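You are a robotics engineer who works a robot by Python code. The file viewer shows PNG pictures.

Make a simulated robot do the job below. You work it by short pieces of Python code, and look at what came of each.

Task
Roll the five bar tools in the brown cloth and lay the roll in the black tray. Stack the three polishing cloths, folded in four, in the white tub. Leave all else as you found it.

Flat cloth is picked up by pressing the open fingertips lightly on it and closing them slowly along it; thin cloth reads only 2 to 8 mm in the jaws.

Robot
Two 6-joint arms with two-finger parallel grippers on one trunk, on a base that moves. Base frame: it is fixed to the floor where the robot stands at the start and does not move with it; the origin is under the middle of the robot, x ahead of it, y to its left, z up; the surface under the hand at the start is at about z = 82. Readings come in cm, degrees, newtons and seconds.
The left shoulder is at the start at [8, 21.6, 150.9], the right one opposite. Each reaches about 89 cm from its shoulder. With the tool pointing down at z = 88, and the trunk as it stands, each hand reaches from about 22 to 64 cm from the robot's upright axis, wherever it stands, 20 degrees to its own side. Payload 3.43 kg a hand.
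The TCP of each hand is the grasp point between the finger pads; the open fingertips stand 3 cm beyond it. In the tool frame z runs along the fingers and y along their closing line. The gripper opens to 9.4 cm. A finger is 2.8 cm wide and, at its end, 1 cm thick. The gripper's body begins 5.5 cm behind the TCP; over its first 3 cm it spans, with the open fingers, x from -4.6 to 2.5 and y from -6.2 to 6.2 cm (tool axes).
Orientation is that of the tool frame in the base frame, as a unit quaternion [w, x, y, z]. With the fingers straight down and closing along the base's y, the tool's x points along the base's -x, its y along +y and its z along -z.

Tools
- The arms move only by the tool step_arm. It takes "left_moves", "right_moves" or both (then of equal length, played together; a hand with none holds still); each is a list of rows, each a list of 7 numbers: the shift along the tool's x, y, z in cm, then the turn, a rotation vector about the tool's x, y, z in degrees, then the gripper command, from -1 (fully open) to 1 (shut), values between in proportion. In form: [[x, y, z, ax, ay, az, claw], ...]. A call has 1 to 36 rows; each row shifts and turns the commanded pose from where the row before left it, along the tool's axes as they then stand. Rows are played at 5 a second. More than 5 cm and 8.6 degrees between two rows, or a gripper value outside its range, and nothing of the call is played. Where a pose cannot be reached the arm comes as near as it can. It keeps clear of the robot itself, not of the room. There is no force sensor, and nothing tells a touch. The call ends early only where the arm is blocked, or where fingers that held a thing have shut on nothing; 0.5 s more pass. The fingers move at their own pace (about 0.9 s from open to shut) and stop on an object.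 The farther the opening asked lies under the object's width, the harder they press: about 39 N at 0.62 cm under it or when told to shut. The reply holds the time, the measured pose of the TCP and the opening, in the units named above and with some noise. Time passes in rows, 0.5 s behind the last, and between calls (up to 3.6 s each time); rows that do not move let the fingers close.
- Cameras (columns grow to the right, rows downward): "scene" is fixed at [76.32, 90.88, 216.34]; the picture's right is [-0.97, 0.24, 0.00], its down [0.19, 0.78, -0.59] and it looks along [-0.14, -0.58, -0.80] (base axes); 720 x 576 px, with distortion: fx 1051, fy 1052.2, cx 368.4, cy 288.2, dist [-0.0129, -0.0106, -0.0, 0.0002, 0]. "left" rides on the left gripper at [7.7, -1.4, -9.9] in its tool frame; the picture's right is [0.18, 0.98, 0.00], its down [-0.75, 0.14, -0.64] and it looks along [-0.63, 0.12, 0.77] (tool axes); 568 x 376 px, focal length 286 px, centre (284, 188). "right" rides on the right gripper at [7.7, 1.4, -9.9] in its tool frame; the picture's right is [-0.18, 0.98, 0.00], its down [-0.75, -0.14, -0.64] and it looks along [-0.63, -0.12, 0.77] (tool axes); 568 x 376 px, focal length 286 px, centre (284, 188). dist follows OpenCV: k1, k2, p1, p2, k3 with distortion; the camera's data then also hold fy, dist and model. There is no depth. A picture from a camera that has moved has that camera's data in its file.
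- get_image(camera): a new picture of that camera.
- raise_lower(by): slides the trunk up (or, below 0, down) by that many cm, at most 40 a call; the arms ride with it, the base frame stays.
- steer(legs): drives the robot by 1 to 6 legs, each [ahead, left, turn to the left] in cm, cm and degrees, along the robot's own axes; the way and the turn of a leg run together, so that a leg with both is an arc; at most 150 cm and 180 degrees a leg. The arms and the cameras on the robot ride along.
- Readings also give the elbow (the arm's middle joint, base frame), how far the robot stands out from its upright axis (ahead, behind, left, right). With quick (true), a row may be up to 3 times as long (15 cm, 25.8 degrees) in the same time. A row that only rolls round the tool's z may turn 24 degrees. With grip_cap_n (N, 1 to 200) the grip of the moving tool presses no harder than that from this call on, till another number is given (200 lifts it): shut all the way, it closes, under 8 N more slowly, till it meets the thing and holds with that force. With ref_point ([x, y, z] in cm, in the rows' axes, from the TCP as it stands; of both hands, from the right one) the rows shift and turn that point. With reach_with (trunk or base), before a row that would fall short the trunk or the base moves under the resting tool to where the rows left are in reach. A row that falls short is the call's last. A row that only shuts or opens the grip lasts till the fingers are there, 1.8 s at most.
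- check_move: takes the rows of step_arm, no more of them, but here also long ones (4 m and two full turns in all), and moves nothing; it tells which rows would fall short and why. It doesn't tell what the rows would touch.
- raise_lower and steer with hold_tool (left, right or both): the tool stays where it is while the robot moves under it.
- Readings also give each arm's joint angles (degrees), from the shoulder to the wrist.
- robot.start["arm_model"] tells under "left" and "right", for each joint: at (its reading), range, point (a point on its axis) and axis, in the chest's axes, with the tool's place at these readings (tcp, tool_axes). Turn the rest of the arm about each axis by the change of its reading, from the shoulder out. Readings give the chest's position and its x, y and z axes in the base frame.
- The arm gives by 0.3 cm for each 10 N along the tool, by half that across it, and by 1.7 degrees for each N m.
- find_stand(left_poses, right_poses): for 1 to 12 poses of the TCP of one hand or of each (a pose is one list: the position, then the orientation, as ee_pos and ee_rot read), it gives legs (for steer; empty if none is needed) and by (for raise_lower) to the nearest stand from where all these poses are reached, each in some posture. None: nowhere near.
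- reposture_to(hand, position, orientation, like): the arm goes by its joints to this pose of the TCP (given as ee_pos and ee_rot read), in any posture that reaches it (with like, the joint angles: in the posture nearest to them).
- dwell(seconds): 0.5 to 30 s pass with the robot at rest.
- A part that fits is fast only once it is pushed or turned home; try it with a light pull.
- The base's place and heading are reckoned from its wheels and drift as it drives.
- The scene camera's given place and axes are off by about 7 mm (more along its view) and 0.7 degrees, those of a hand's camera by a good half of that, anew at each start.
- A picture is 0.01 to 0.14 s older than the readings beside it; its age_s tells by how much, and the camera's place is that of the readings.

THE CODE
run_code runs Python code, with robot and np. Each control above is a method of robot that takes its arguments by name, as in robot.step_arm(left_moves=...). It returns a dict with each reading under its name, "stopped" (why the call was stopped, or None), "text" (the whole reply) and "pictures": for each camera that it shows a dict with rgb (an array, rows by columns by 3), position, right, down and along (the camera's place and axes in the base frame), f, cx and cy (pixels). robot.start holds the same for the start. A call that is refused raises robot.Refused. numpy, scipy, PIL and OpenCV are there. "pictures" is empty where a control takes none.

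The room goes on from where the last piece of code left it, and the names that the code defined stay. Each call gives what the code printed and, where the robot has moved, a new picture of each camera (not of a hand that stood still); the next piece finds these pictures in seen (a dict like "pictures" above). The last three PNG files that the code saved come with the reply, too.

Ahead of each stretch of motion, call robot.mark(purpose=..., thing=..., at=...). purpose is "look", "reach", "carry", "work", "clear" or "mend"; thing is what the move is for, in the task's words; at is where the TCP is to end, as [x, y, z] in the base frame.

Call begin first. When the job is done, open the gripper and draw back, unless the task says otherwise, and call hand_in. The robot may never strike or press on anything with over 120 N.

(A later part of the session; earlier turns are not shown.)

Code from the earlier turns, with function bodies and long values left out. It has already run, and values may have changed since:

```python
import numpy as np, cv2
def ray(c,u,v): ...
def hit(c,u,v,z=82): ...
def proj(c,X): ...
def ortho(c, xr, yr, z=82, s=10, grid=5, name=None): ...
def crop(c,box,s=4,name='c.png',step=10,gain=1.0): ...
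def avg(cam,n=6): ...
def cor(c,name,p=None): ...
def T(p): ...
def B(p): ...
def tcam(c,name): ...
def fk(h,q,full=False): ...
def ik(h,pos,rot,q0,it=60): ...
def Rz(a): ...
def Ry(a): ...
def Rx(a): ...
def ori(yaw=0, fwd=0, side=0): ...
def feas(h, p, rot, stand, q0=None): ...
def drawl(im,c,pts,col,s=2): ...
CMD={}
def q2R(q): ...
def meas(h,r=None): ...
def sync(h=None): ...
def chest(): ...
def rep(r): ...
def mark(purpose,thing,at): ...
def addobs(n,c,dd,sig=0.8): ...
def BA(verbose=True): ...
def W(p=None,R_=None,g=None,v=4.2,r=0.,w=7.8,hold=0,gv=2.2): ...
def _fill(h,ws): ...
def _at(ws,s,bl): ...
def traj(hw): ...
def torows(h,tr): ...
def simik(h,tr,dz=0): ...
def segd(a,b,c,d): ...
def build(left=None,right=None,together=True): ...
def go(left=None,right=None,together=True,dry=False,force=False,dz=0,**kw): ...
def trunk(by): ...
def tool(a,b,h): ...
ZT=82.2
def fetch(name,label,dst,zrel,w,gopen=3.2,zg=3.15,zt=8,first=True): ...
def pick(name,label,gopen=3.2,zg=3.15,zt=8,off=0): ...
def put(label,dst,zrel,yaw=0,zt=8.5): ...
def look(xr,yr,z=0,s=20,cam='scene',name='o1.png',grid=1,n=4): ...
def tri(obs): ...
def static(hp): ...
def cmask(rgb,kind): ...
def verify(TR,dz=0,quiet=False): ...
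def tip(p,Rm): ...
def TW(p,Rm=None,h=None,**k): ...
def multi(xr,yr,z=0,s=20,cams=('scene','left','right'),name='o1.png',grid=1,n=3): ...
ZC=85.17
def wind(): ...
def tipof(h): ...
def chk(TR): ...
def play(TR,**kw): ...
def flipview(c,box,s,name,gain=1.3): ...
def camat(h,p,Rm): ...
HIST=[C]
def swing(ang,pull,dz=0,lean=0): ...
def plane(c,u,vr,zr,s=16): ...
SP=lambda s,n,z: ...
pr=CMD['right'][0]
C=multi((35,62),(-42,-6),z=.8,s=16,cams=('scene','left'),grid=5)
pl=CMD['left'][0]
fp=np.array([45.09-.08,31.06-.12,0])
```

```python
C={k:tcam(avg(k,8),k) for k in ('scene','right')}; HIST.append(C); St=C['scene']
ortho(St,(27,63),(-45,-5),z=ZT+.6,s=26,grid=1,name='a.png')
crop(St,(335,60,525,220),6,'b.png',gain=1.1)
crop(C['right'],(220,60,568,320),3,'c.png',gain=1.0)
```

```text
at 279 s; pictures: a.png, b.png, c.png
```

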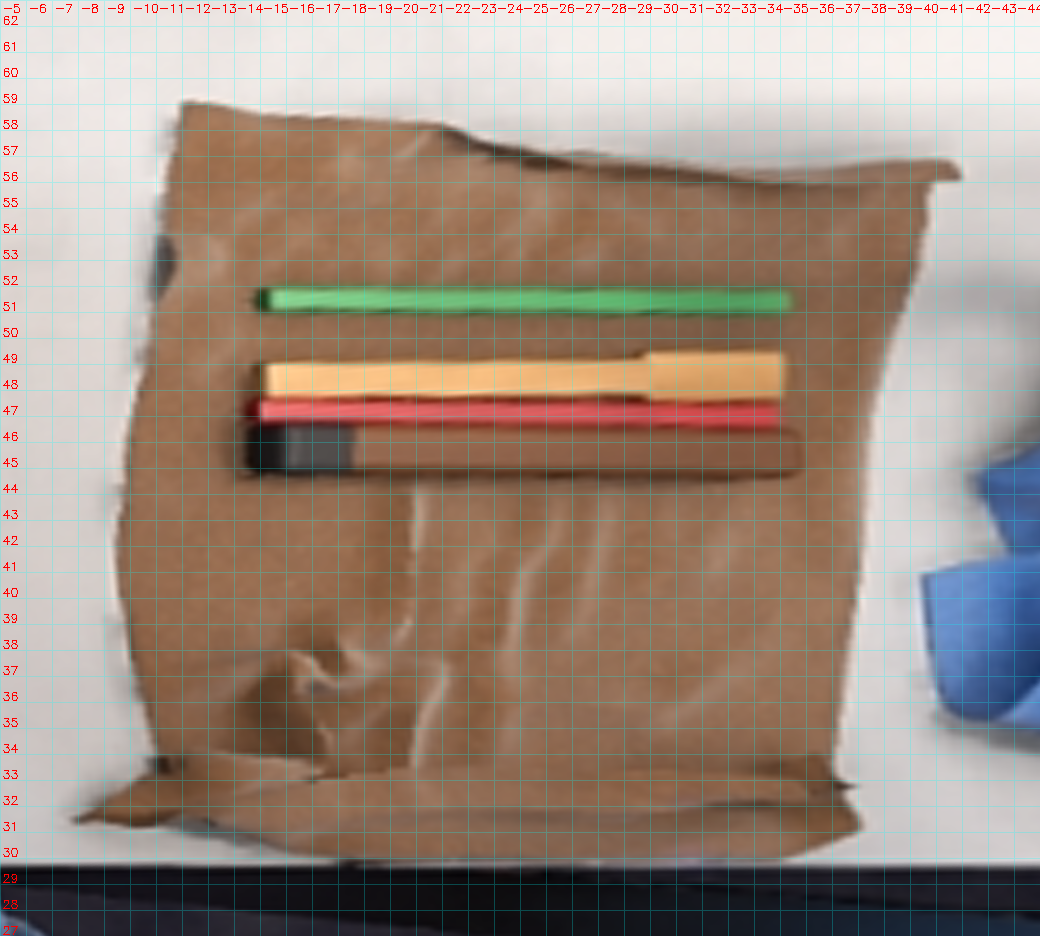

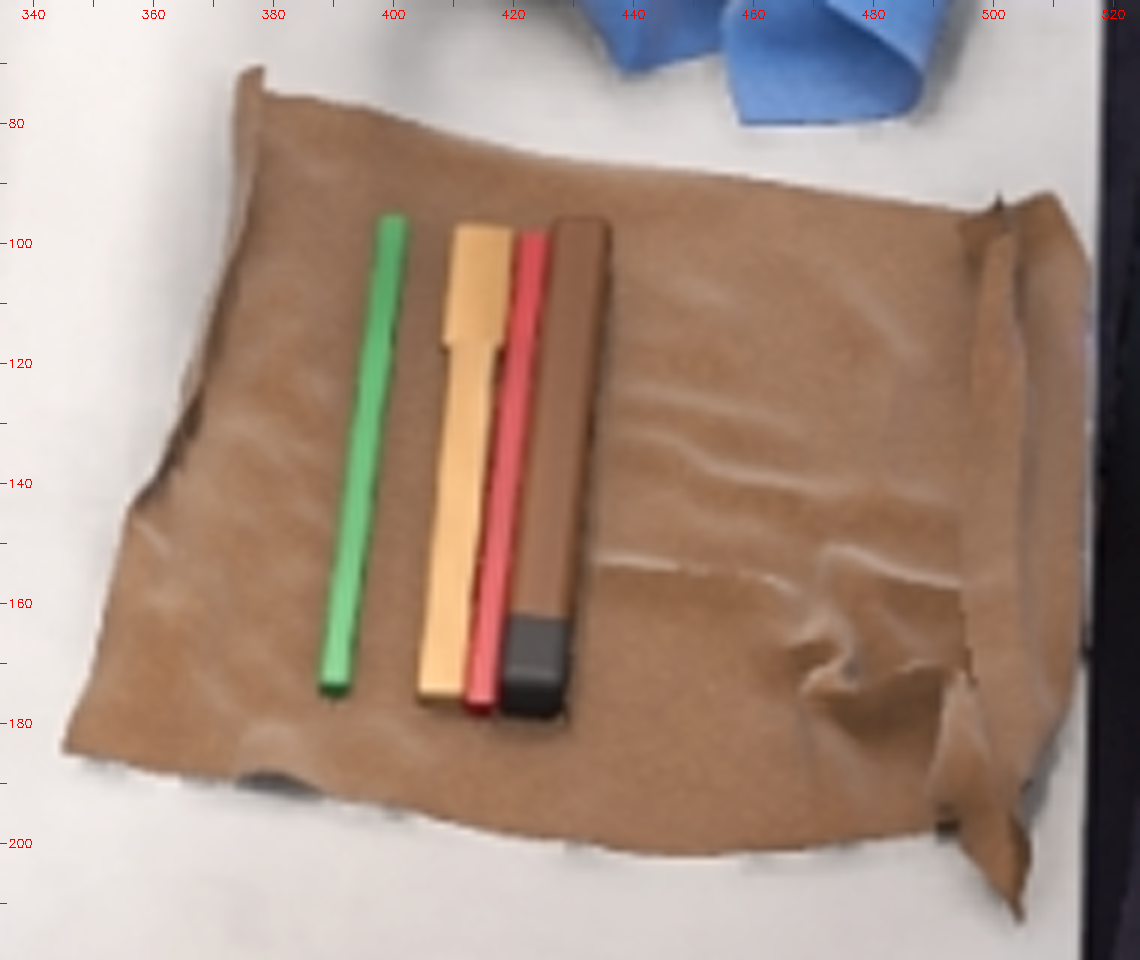

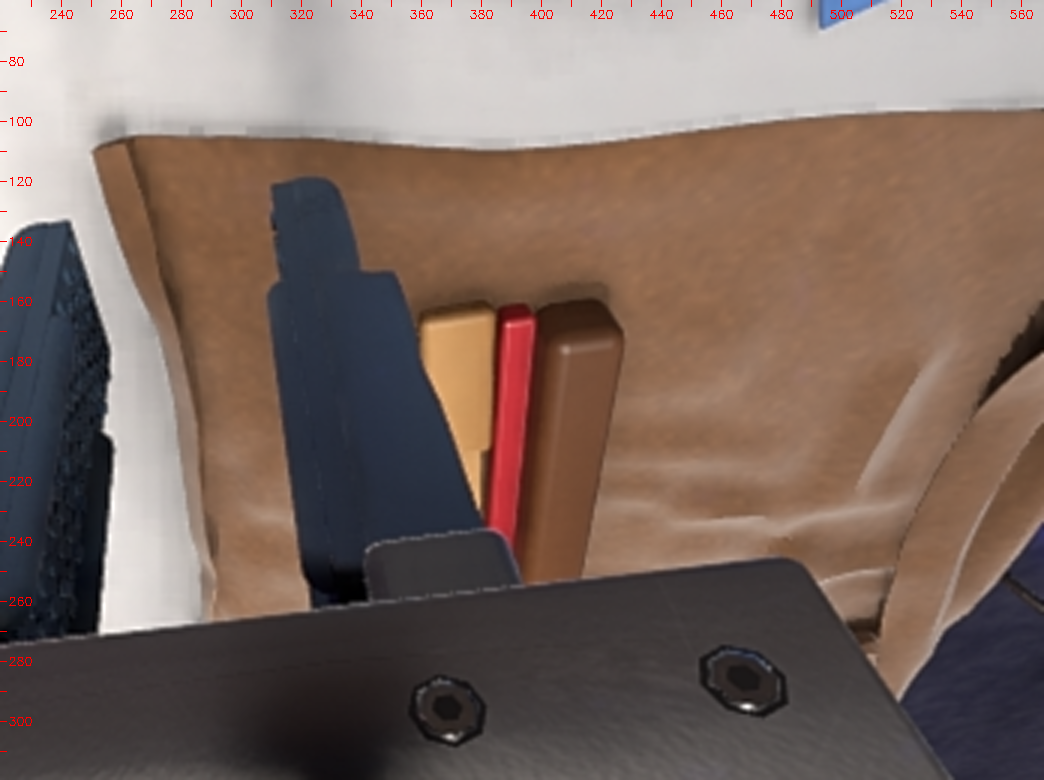

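```python
pl=CMD['left'][0]
mark('carry','fork (bar tool)',(48.45,-24.6,ZC+1.2))
r=go(left=[W((pl[0],pl[1],ZC+5.5),r=3,v=3),W((48.42,-24.7,ZC+5),ori(-90),r=2,v=4.6),W((48.42,-24.7,ZC+1.12),v=1.5)])
C=multi((40,62),(-42,-6),z=1.2,s=18,cams=('scene','left','right'),grid=5); HIST.append(C)
```

```text
t=282.4 stopped=None chest=143.8
 left [ 48.5  -24.61  86.4 ] z[ 0.  0. -1.] gap 0.86 err [0.08 0.09 0.11] 0.1deg q[-41, 21, 0, 68, 0, -89, -49]
 right [ 54.37 -41.6   91.97] z[ 0.  0. -1.] gap 3.07 err [-0.13 -0.1  -0.2 ] 0.4deg q[7, 12, 0, 91, 0, -103, -97]
at 282 s; pictures: scene, left, o1.png
```

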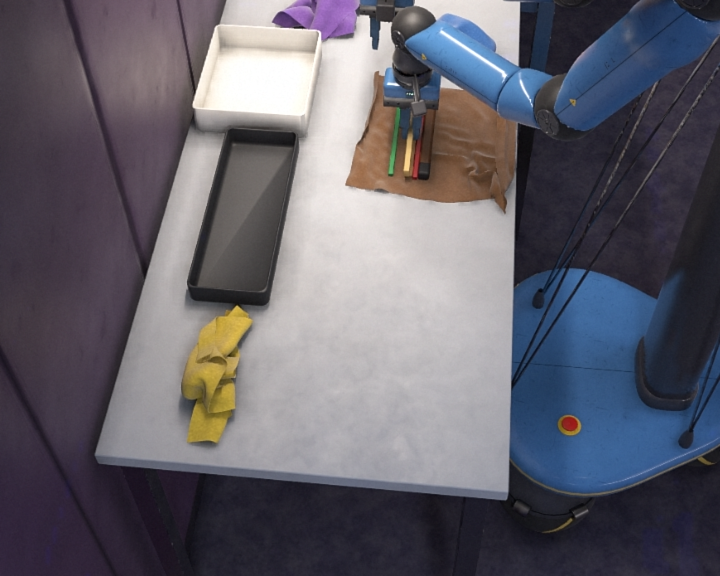

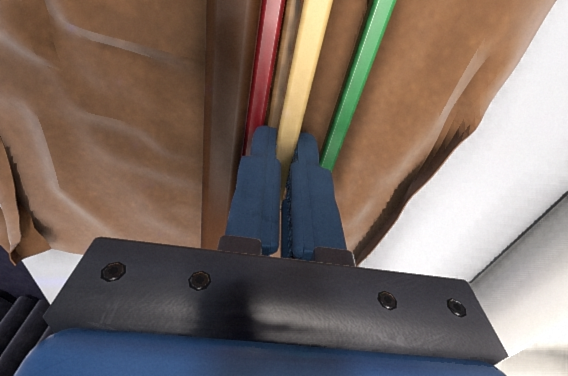

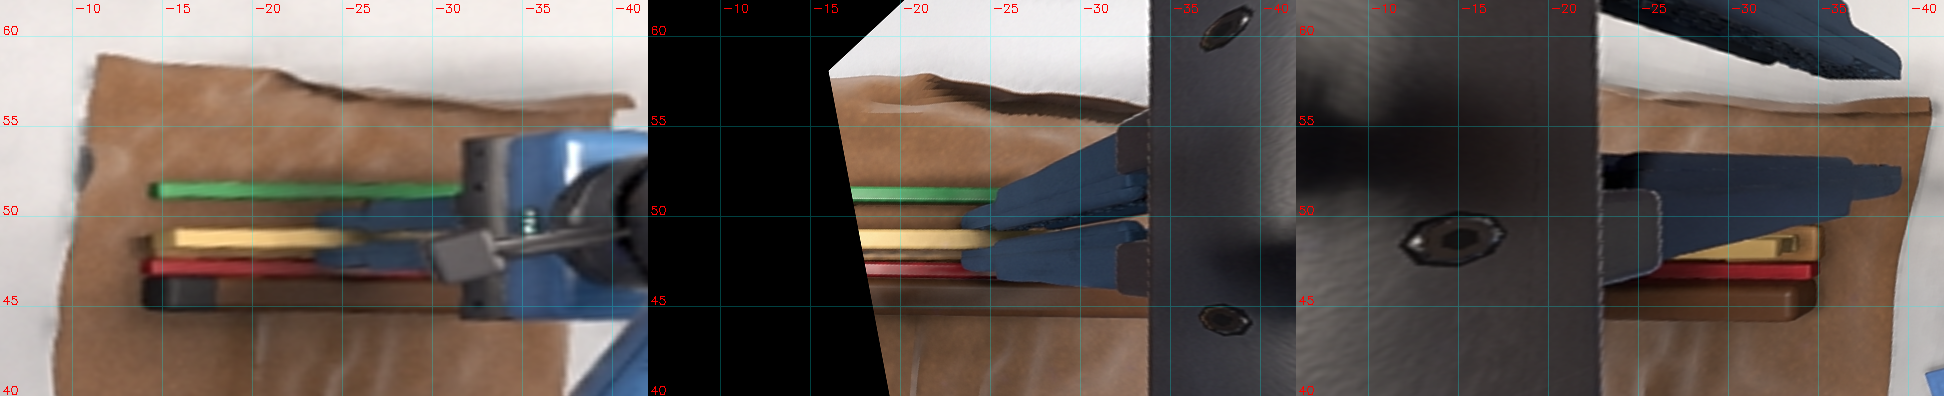

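```python
H_=HIST[-2]
print(tri([(H_['scene'],(378,71)),(H_['right'],(263,106))]),tri([(H_['scene'],(375,72)),(H_['right'],(251,109))]))
print(hit(H_['scene'],345.3,184.5,ZT+.2))
pl=CMD['left'][0]
mark('clear','fork (bar tool)',(pl[0],pl[1],ZC+5))
go(left=[W(g=1.65,gv=9,hold=1)])
mark('reach','brown cloth',(57.1,-13.3,ZC))
go(left=[W((pl[0],pl[1],ZC+5.5),r=2,v=2.5),W((57.0,-13.5,ZC+4.5),g=2.4,r=2),W((57.0,-13.5,ZC+2.5),v=2)],right=[W(hold=3),W((56.5,-38.5,ZC+3),g=2.8,v=2)],together=False)
C=multi((50,63),(-44,-8),z=.5,s=22,cams=('left','right'),grid=1); HIST.append(C)
```

```text
(array([ 55.91, -41.19,  83.32]), [[1.0, 0.2], [-2.9, 0.6]]) (array([ 56.63, -41.07,  83.16]), [[0.2, 0.0], [-0.6, 0.1]])
[ 59.08 -12.47  82.4 ]
t=283.3 stopped=None chest=143.8
 left [ 48.53 -24.6   86.49] z[ 0.  0. -1.] gap 1.66 err [0.11 0.1  0.2 ] 0.0deg q[-41, 21, 0, 68, 0, -89, -49]
 right [ 54.37 -41.56  91.99] z[ 0.  0. -1.] gap 3.07 err [-0.13 -0.06 -0.18] 0.4deg q[7, 12, 0, 91, 0, -103, -97]
t=285.2 stopped=None chest=143.8
 left [ 57.06 -13.38  87.78] z[ 0.  0. -1.] gap 2.26 err [0.06 0.12 0.11] 0.0deg q[-24, 23, 0, 67, 0, -90, -66]
 right [ 56.41 -38.55  87.99] z[ 0.    0.01 -1.  ] gap 2.78 err [-0.09 -0.05 -0.18] 0.4deg q[3, 14, 0, 80, 0, -94, -93]
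at 285 s; pictures: scene, right, left, o1.png
```

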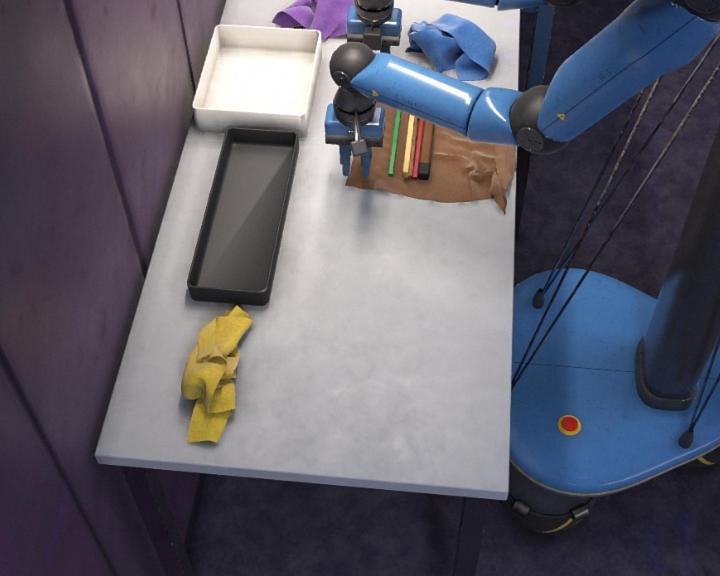

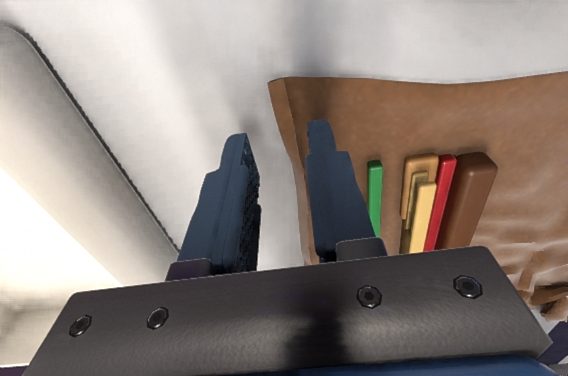

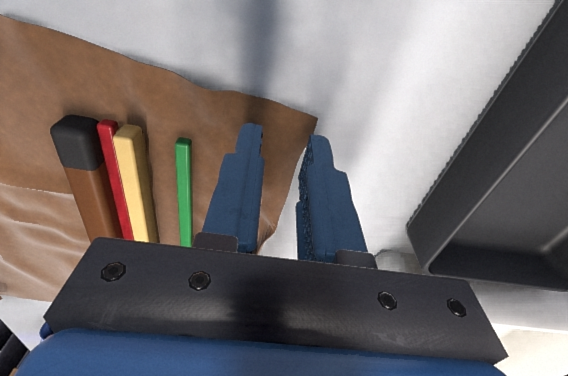

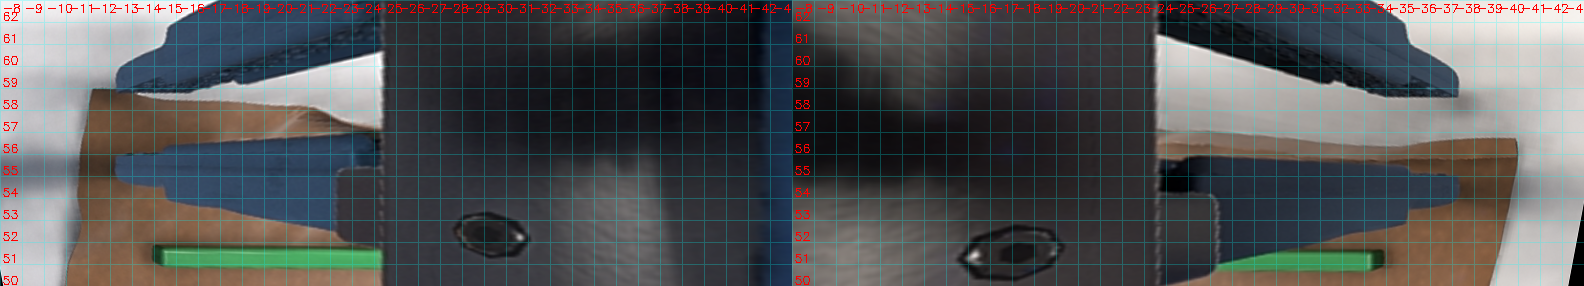

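```python
r=go(left=[W((57.05,-13.9,ZC+.5),v=2),W((57.05,-13.9,ZC-.17),v=.6),W((56.0,-13.9,ZC-.17),g=0,gv=.62,hold=2)],
     right=[W((56.5,-38.9,ZC+.9),v=2),W((56.5,-38.9,ZC+.3),v=.6),W((56.0,-38.9,ZC+.3),g=0,gv=.72,hold=2)])
```

```text
t=287.4 stopped=None chest=143.8
 left [ 56.08 -13.87  85.22] z[ 0.  0. -1.] gap 0.18 err [0.08 0.03 0.22] 0.2deg q[-25, 22, 0, 64, 0, -86, -65]
 right [ 55.94 -38.9   85.31] z[ 0.    0.01 -1.  ] gap 0.18 err [-0.06  0.   -0.16] 0.4deg q[3, 14, 0, 76, 0, -90, -93]
at 287 s; pictures: scene, right, left
```

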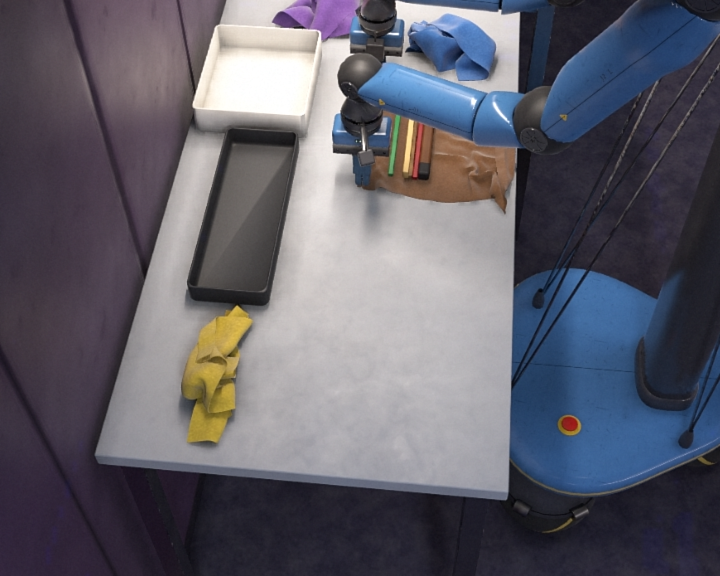

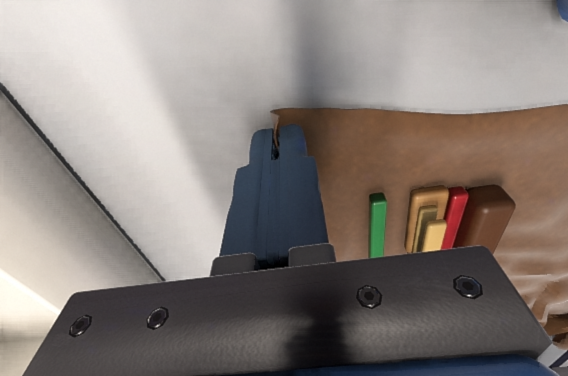

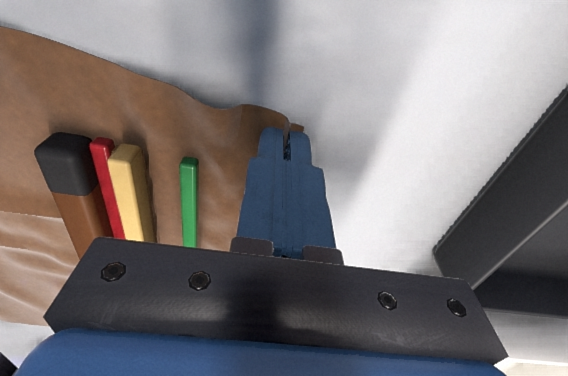

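```python
mark('work','brown cloth',(44.5,-24.7,ZT+6))
PT_=[(54.5,3.0,0,.4,1.5),(51.5,4.4,5,.8,2),(47.3,4.1,15,1,2),(44.6,3.0,22,1,0)]
Lw=[TW((u,-13.9+2.1*k,ZT+h),ori(-90,f),r=r_,v=1.3) for u,h,f,k,r_ in PT_]
Rw=[TW((u,-38.9+1.4*k,ZT+h+.15),ori(90,f),r=r_,v=1.3) for u,h,f,k,r_ in PT_]
go(left=Lw,right=Rw)
C=multi((35,60),(-42,-6),z=1.2,s=16,cams=('scene','left','right'),grid=5); HIST.append(C)
```

```text
t=291.2 stopped=None chest=143.8
 left [ 43.47 -11.7   88.07] z[ 0.38  0.   -0.93] gap 0.18 err [-0.01  0.1   0.09] 0.2deg q[-38, -9, 0, 105, -14, -79, -51]
 right [ 43.42 -37.52  87.97] z[ 0.38  0.   -0.93] gap 0.18 err [-0.06 -0.02 -0.16] 0.3deg q[3, -19, 0, 113, 1, -72, -93]
at 291 s; pictures: scene, right, left, o1.png
```

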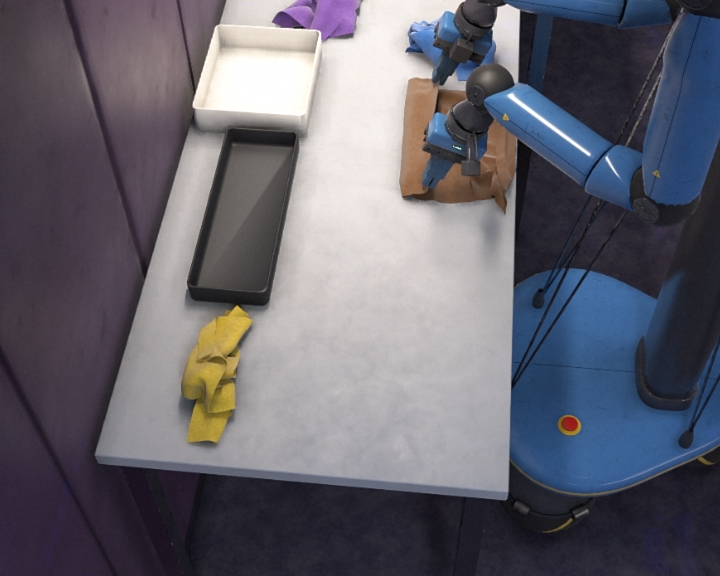

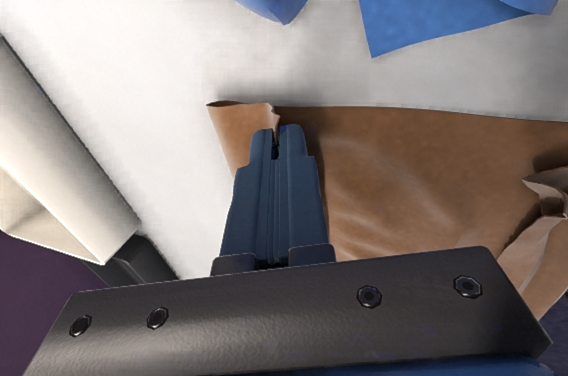

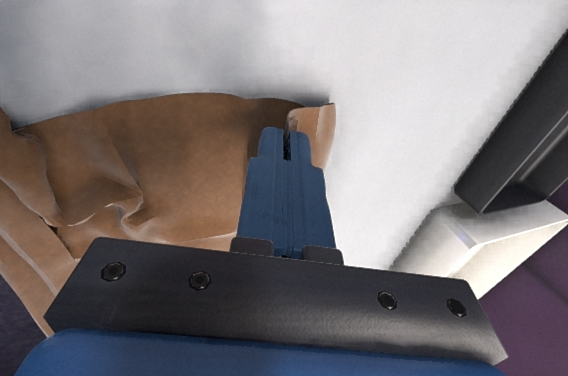

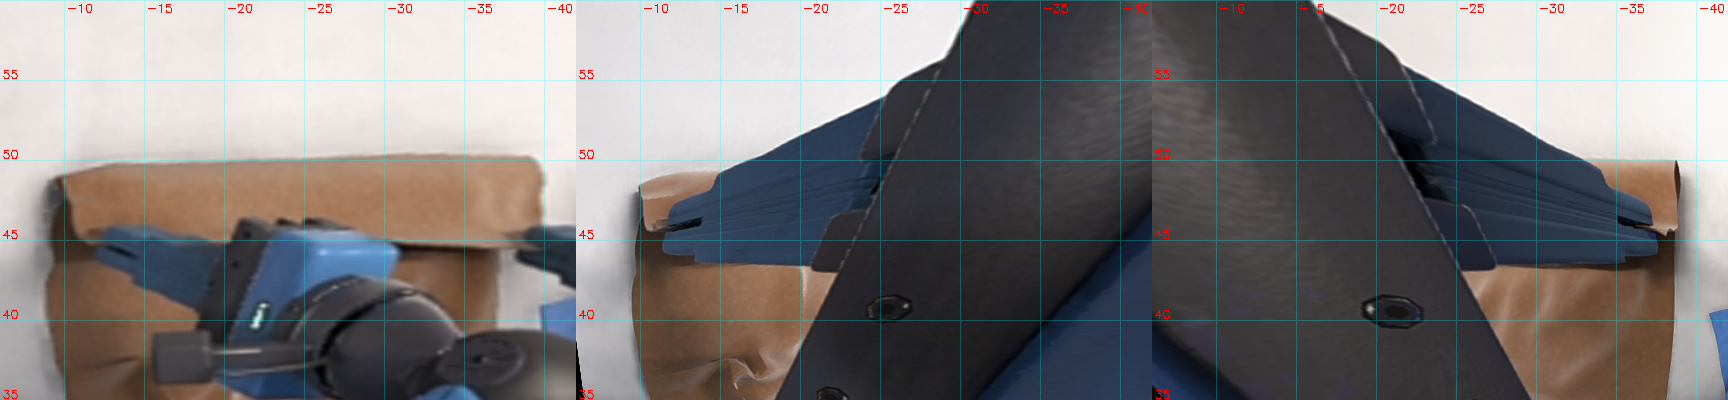

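```python
mark('work','brown cloth',(41,-24.7,ZT+4))
go(left=[TW((43,-11.8,ZT+2.3),ori(-90,26),v=1,r=1),TW((42.1,-11.8,ZT+1.2),ori(-90,28),v=1),W(g=2.0,gv=9,hold=1)],
   right=[TW((43,-37.5,ZT+2.45),ori(90,26),v=1,r=1),TW((42.1,-37.5,ZT+1.35),ori(90,28),v=1),W(g=2.0,gv=9,hold=1)])
mark('reach','brown cloth',(32.5,-10.5,ZC+4))
Lw=[TW((39.8,-11.6,ZT+2.6),ori(-90,22),v=1.5,r=1.5),TW((37,-11.3,ZT+5),ori(-90,10),v=2.5,r=1.5),TW((32.6,-10.6,ZT+4.5),ori(-90,0),g=4,v=2.5)]
Rw=[TW((39.8,-37.5,ZT+2.7),ori(90,22),v=1.5,r=1.5),TW((37,-37,ZT+5),ori(90,10),v=2.5,r=1.5),TW((32.4,-35.8,ZT+4.5),ori(90,0),g=4,v=2.5)]
go(left=Lw,right=Rw)
C=multi((27,55),(-42,-4),z=.8,s=16,cams=('scene','left','right'),grid=5); HIST.append(C)
```

```text
t=293.2 stopped=None chest=143.8
 left [ 40.68 -11.71  86.11] z[ 0.47 -0.   -0.88] gap 1.98 err [-0.01  0.09  0.06] 0.1deg q[-44, -14, 0, 104, -20, -71, -42]
 right [ 40.61 -37.54  86.04] z[ 0.47  0.   -0.88] gap 2.00 err [-0.08 -0.04 -0.16] 0.2deg q[4, -26, 0, 113, 2, -59, -95]
t=295.0 stopped=None chest=143.8
 left [ 32.6  -10.51  89.73] z[ 0.01 -0.   -1.  ] gap 3.98 err [0.   0.09 0.03] 0.4deg q[-40, -14, 0, 115, 0, -101, -50]
 right [ 32.32 -35.9   89.56] z[ 0.  0. -1.] gap 4.06 err [-0.08 -0.1  -0.14] 0.2deg q[-1, -24, 0, 122, 0, -98, -89]
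at 295 s; pictures: scene, right, left, o1.png
```

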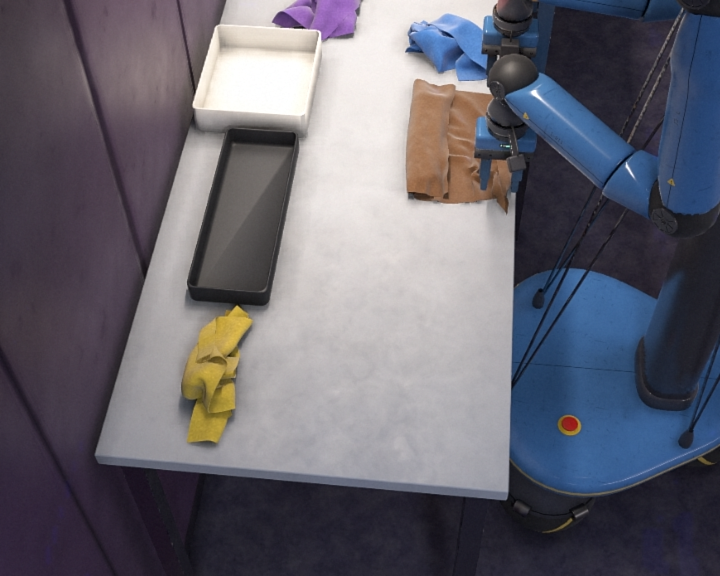

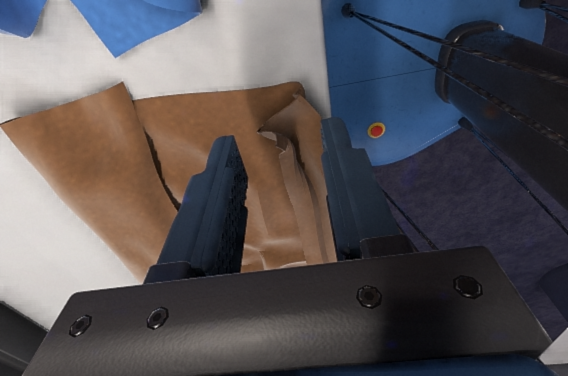

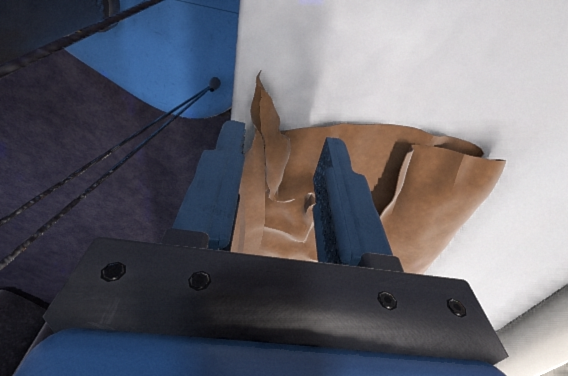

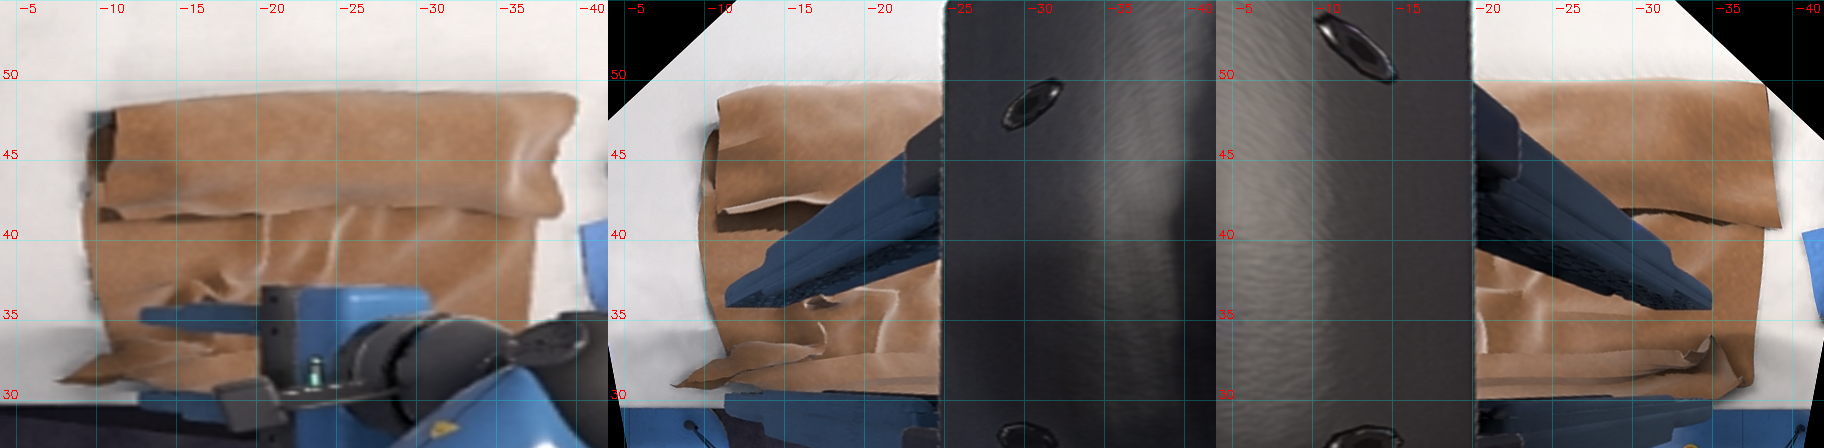

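```python
C={k:tcam(avg(k,8),k) for k in ('scene','left','right')}; HIST.append(C)
crop(C['right'],(220,60,360,280),5,'a.png',gain=1.4)
crop(C['left'],(210,50,350,270),5,'b.png',gain=1.4)
H_=HIST[-5]; print([ (i,list(h_.keys())) for i,h_ in enumerate(HIST)][-8:])
```

```text
[(13, ['scene', 'left']), (14, ['scene', 'left']), (15, ['scene', 'right']), (16, ['scene', 'left', 'right']), (17, ['left', 'right']), (18, ['scene', 'left', 'right']), (19, ['scene', 'left', 'right']), (20, ['scene', 'left', 'right'])]
at 295 s; pictures: a.png, b.png
```

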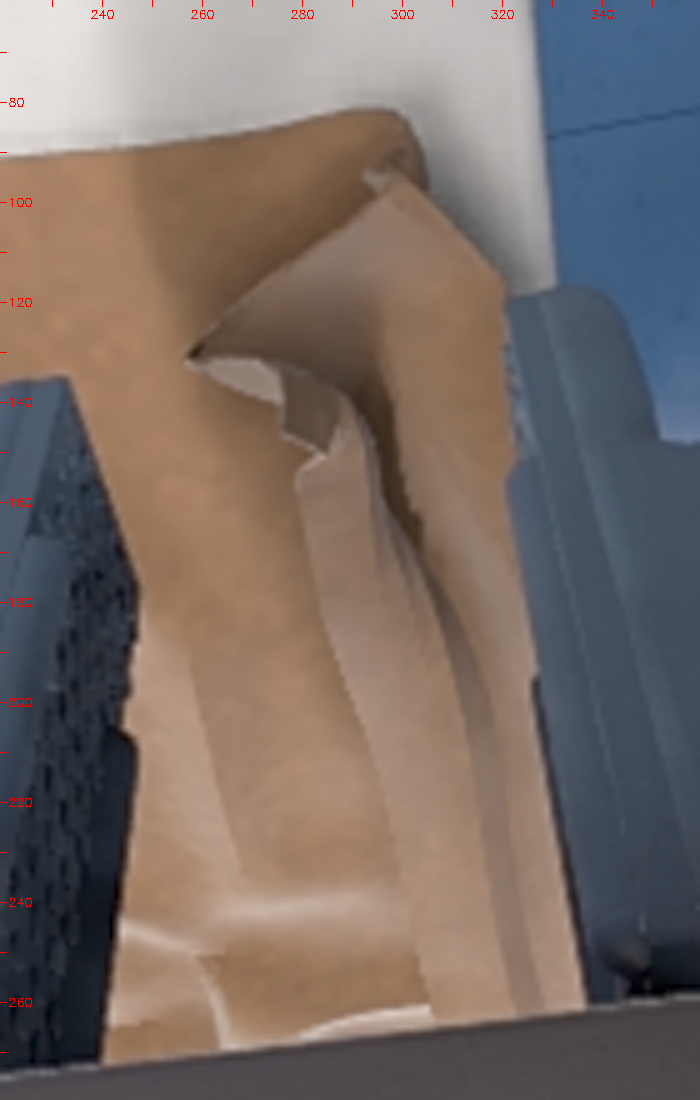

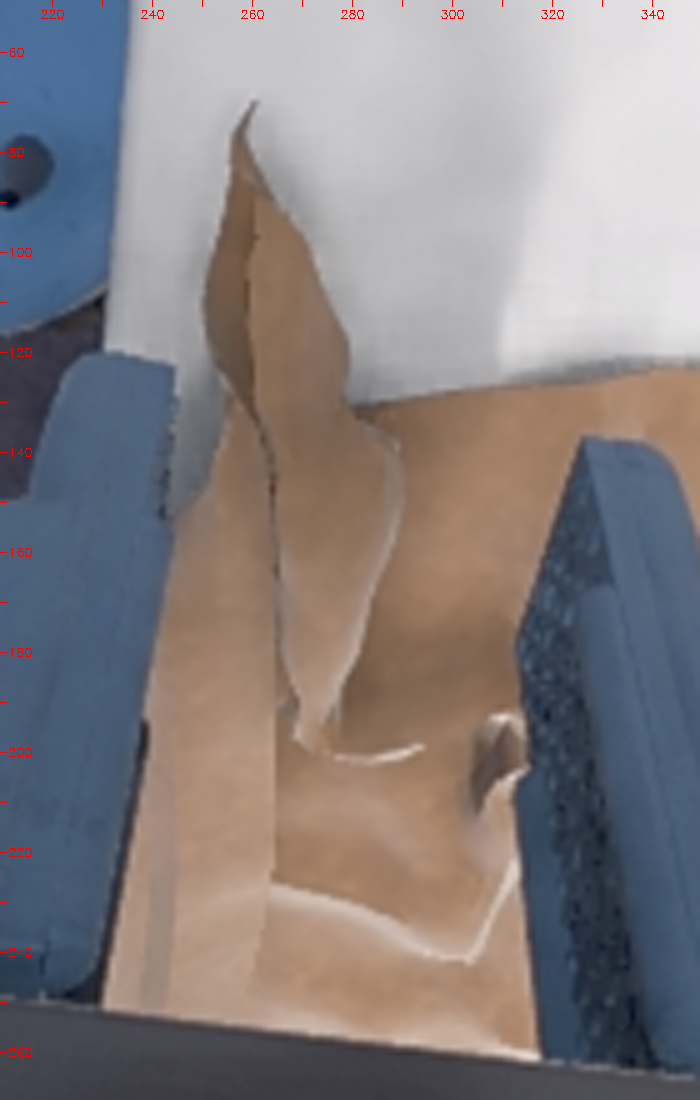

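```python
Sx=HIST[15]['scene']
print('R tip',tri([(Sx,(501,92.5)),(C['right'],(257,131))]))
print('R bend',tri([(Sx,(510,92)),(C['right'],(298,94))]))
print('R fold',hit(C['right'],297,81,ZT+.5),hit(C['right'],321,117,ZT+1.2))
print('L tip',tri([(Sx,(504.5,213)),(C['left'],(260,70))]))
print('L sh',tri([(Sx,(494,199.5)),(C['left'],(280,125))]),tri([(Sx,(495,172)),(C['left'],(272,199))]))
```

```text
R tip (array([ 33.3 , -35.76,  84.68]), [[-2.3, -0.6], [7.8, -0.6]])
R bend (array([ 31.17, -37.07,  83.64]), [[-0.0, -0.0], [0.0, -0.0]])
R fold [ 31.13 -37.45  82.7 ] [ 30.04 -35.34  83.4 ]
L tip (array([31.2 , -8.  , 82.64]), [[1.5, 0.2], [4.2, 1.2]])
L sh (array([ 33.03, -11.95,  81.41]), [[1.2, 0.6], [2.8, 1.8]]) (array([ 33.29, -18.48,  81.7 ]), [[-0.1, -0.6], [-0.2, -1.3]])
at 295 s; pictures: none, as the robot has not moved
```

```python
mark('reach','brown cloth',(31.8,-10,ZC))
r=go(left=[W((31.7,-10.1,ZC+1.5),v=2,r=1),W((31.7,-10.1,ZC-.05),v=1),W(g=0,gv=1.1,hold=2)],
     right=[W((31.95,-34.9,ZC+2.5),g=4.3,v=2,r=1),W((31.95,-34.9,ZC+1.05),v=1),W(g=0,gv=1.1,hold=2)])
```

```text
t=308.5 stopped=None chest=143.8
 left [ 31.74 -10.02  85.19] z[ 0.   -0.01 -1.  ] gap 0.23 err [0.04 0.08 0.07] 0.4deg q[-40, -15, 0, 108, 0, -92, -50]
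 right [ 31.9  -34.91  86.08] z[ 0.  0. -1.] gap 0.23 err [-0.05 -0.01 -0.14] 0.2deg q[-4, -25, 0, 116, 0, -92, -86]
at 309 s; pictures: scene, right, left
```

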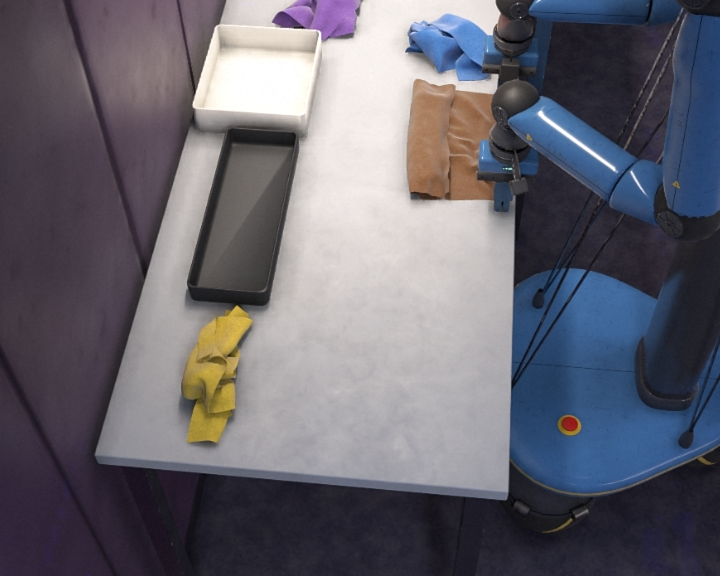

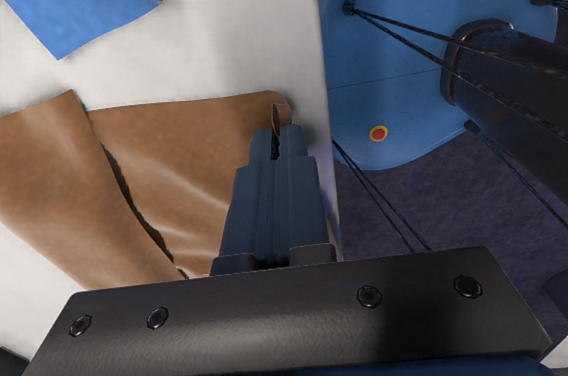

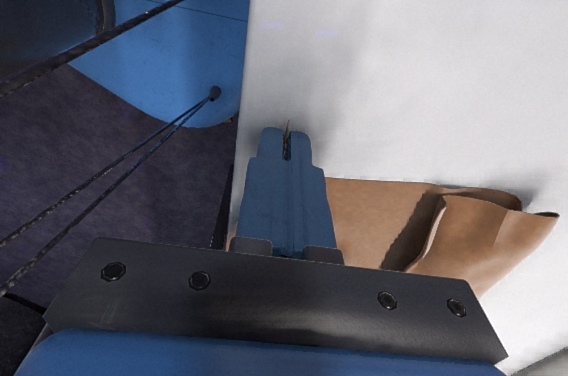

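```python
mark('work','brown cloth',(53.5,-24.5,ZT+4.5))
PT_=[(33,4.5,0,.3,2.5,2.2),(38,8.3,0,.7,3,2.4),(45,8.5,-4,1,3,2.4),(50.8,5.5,-10,1,2,2),(53.3,3.0,-14,1,0,1.4)]
Lw=[TW((u,-10.1-1.6*k,ZT+h),ori(-90,f),r=r_,v=v_) for u,h,f,k,r_,v_ in PT_]
Rw=[TW((u+.5,-34.9-2.0*k,ZT+h+.15),ori(90,f),r=r_,v=v_) for u,h,f,k,r_,v_ in PT_]
go(left=Lw,right=Rw)
C=multi((35,62),(-42,-6),z=1.2,s=16,cams=('scene','left','right'),grid=5); HIST.append(C)
```

```text
t=312.3 stopped=None chest=143.8
 left [ 54.06 -11.6   88.2 ] z[-0.24  0.   -0.97] gap 0.21 err [0.04 0.1  0.09] 0.3deg q[-21, 25, 0, 64, 5, -102, -68]
 right [ 54.5  -36.95  88.15] z[-0.24  0.   -0.97] gap 0.23 err [-0.03 -0.05 -0.11] 0.1deg q[1, 20, 0, 72, 0, -106, -91]
at 312 s; pictures: scene, right, left, o1.png
```

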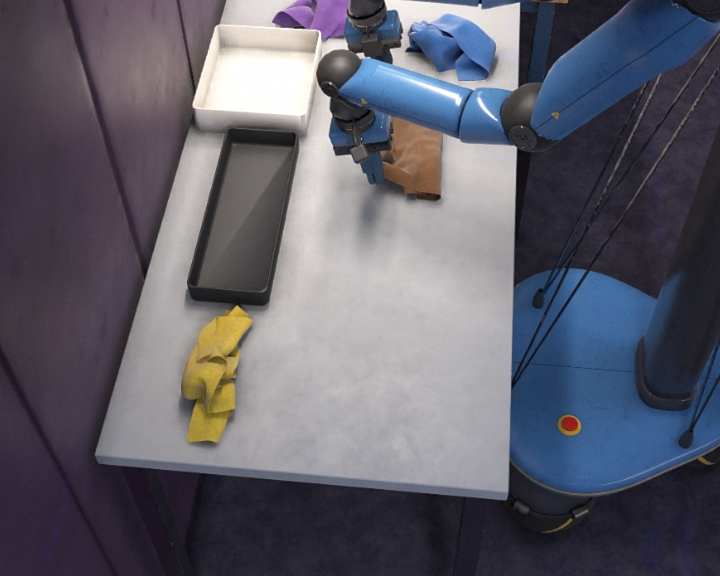

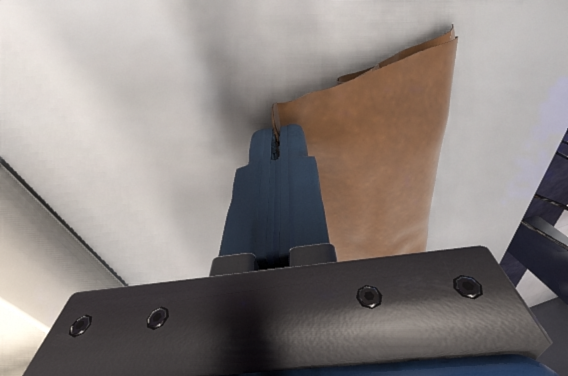

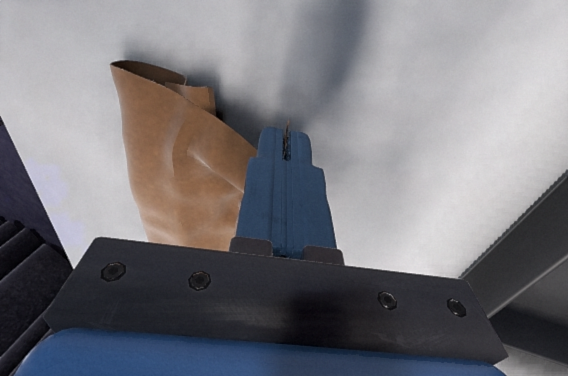

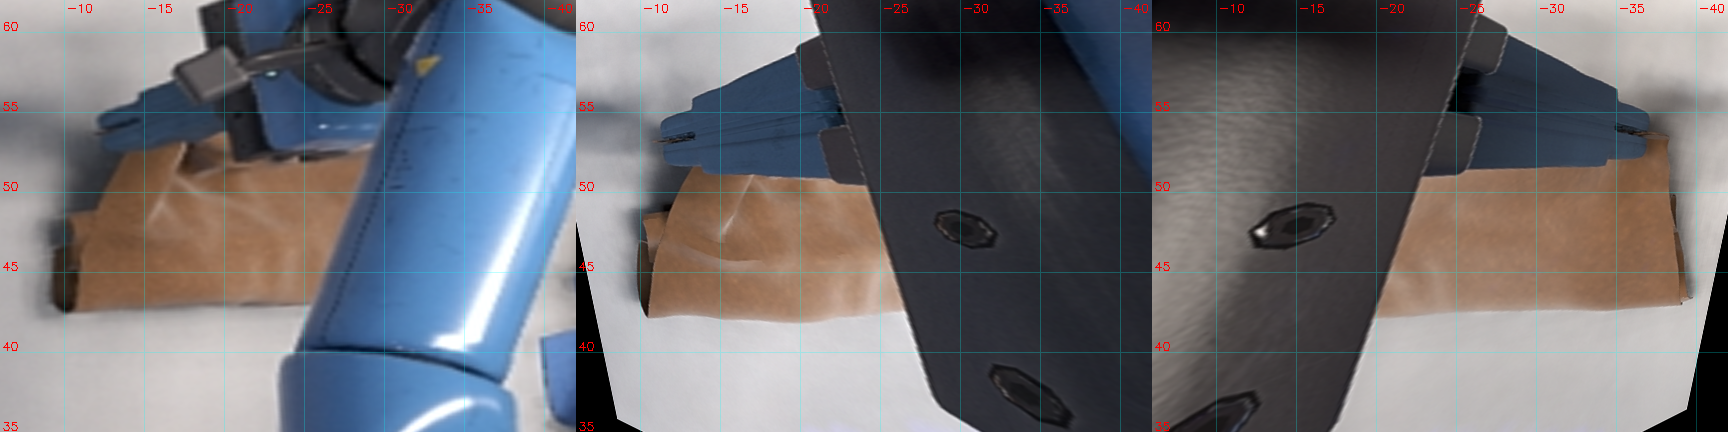

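```python
mark('work','brown cloth',(53,-24.5,ZT+3.7))
go(left=[TW((53.0,-11.5,ZT+.7),ori(-90,-14),v=1.2),W(g=2.4,gv=9,hold=1)],right=[TW((53.4,-37,ZT+.85),ori(90,-14),v=1.2),W(g=2.4,gv=9,hold=1)])
mark('reach','the roll',(46.2,-11.3,ZC+5))
go(left=[TW((54.4,-11.5,ZT+5.5),ori(-90,-8),v=2.4,r=2.5),W((46.3,-11.2,ZC+5.5),ori(-90),g=8.8,v=3)],
   right=[TW((54.8,-37,ZT+5.6),ori(90,-8),v=2.4,r=2.5),W((46.6,-37.7,ZC+5.6),ori(90),g=8.8,v=3)])
C=multi((35,62),(-42,-6),z=1.2,s=16,cams=('scene','left','right'),grid=5); HIST.append(C)
```

```text
t=318.2 stopped=None chest=143.8
 left [ 53.78 -11.42  85.87] z[-0.24  0.   -0.97] gap 2.42 err [0.05 0.08 0.06] 0.3deg q[-21, 25, 0, 59, 5, -97, -69]
 right [ 54.03 -37.01  85.81] z[-0.25  0.   -0.97] gap 2.42 err [-0.1  -0.01 -0.15] 0.2deg q[1, 20, 0, 68, 0, -102, -91]
t=320.0 stopped=None chest=143.8
 left [ 46.37 -11.1   90.71] z[-0.   -0.01 -1.  ] gap 8.84 err [0.07 0.1  0.04] 0.4deg q[-27, 5, 0, 97, 0, -102, -62]
 right [ 46.55 -37.78  90.63] z[-0.    0.01 -1.  ] gap 8.84 err [-0.05 -0.08 -0.14] 0.3deg q[2, -1, 0, 105, 0, -103, -93]
at 320 s; pictures: scene, right, left, o1.png
```

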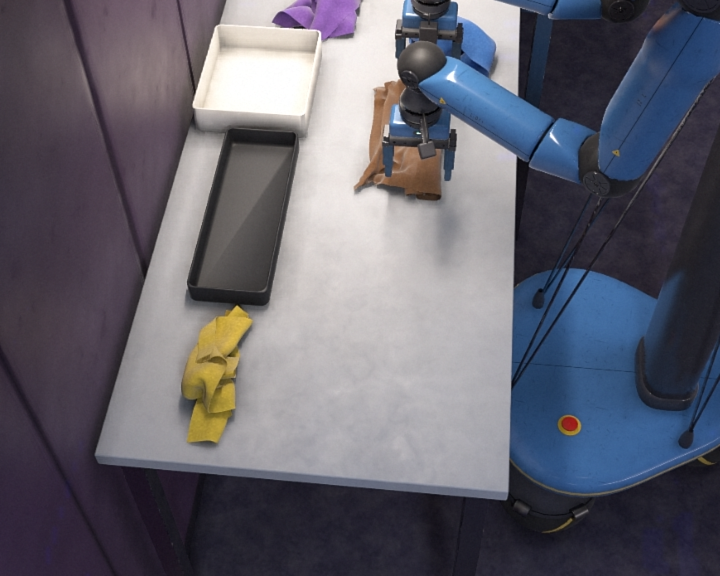

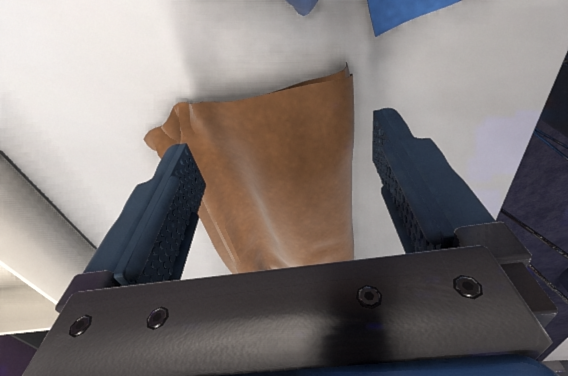

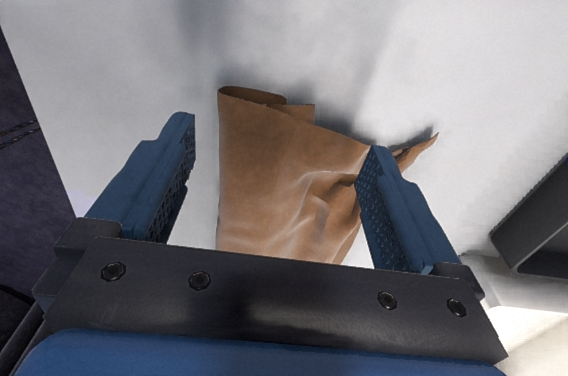

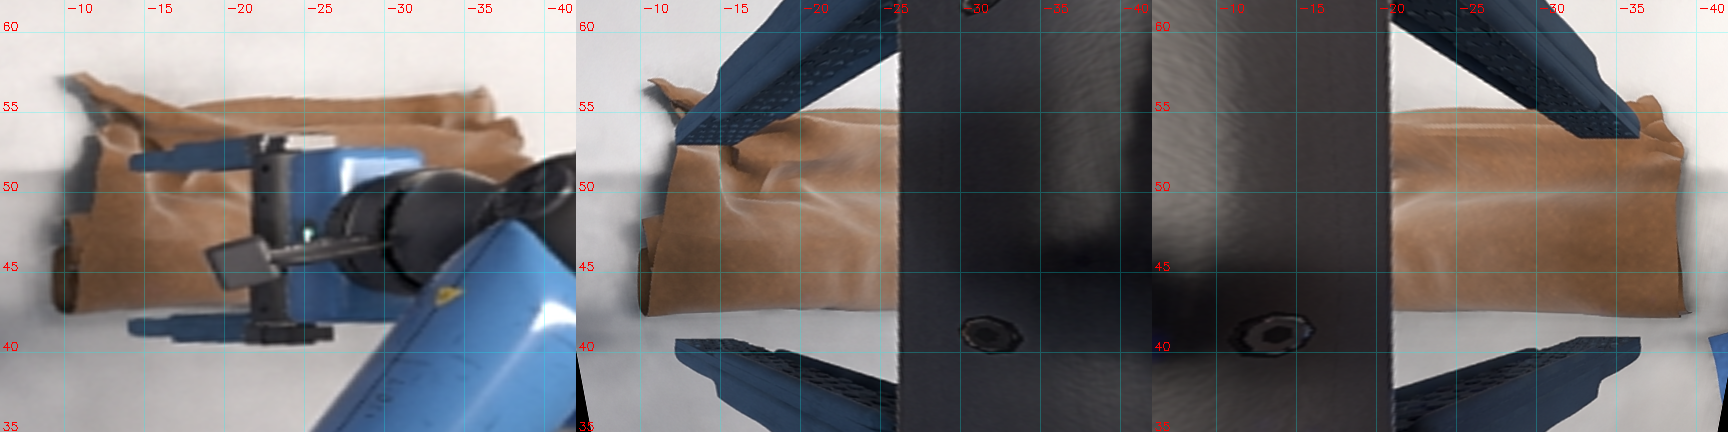

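```python
mark('reach','the roll',(46.1,-11.5,ZC))
r=go(left=[W((46.05,-11.6,ZC+1.2),v=2,r=1),W((46.05,-11.6,ZC-.02),v=.8),W(g=0,gv=1.1,hold=2)],
     right=[W((46.25,-37.5,ZC+1.3),v=2,r=1),W((46.25,-37.5,ZC+.1),v=.8),W(g=0,gv=1.1,hold=2)])
C=multi((35,62),(-42,-6),z=1.2,s=16,cams=('scene','left','right'),grid=5); HIST.append(C)
```

```text
t=340.1 stopped=None chest=143.8
 left [ 46.11 -11.53  85.23] z[-0.   -0.01 -1.  ] gap 0.73 err [0.06 0.07 0.08] 0.4deg q[-28, 5, 0, 88, 0, -92, -62]
 right [ 46.19 -37.51  85.22] z[ 0.    0.01 -1.  ] gap 0.68 err [-0.06 -0.01 -0.05] 0.4deg q[2, -2, 0, 96, 0, -93, -92]
at 340 s; pictures: scene, right, left, o1.png
```

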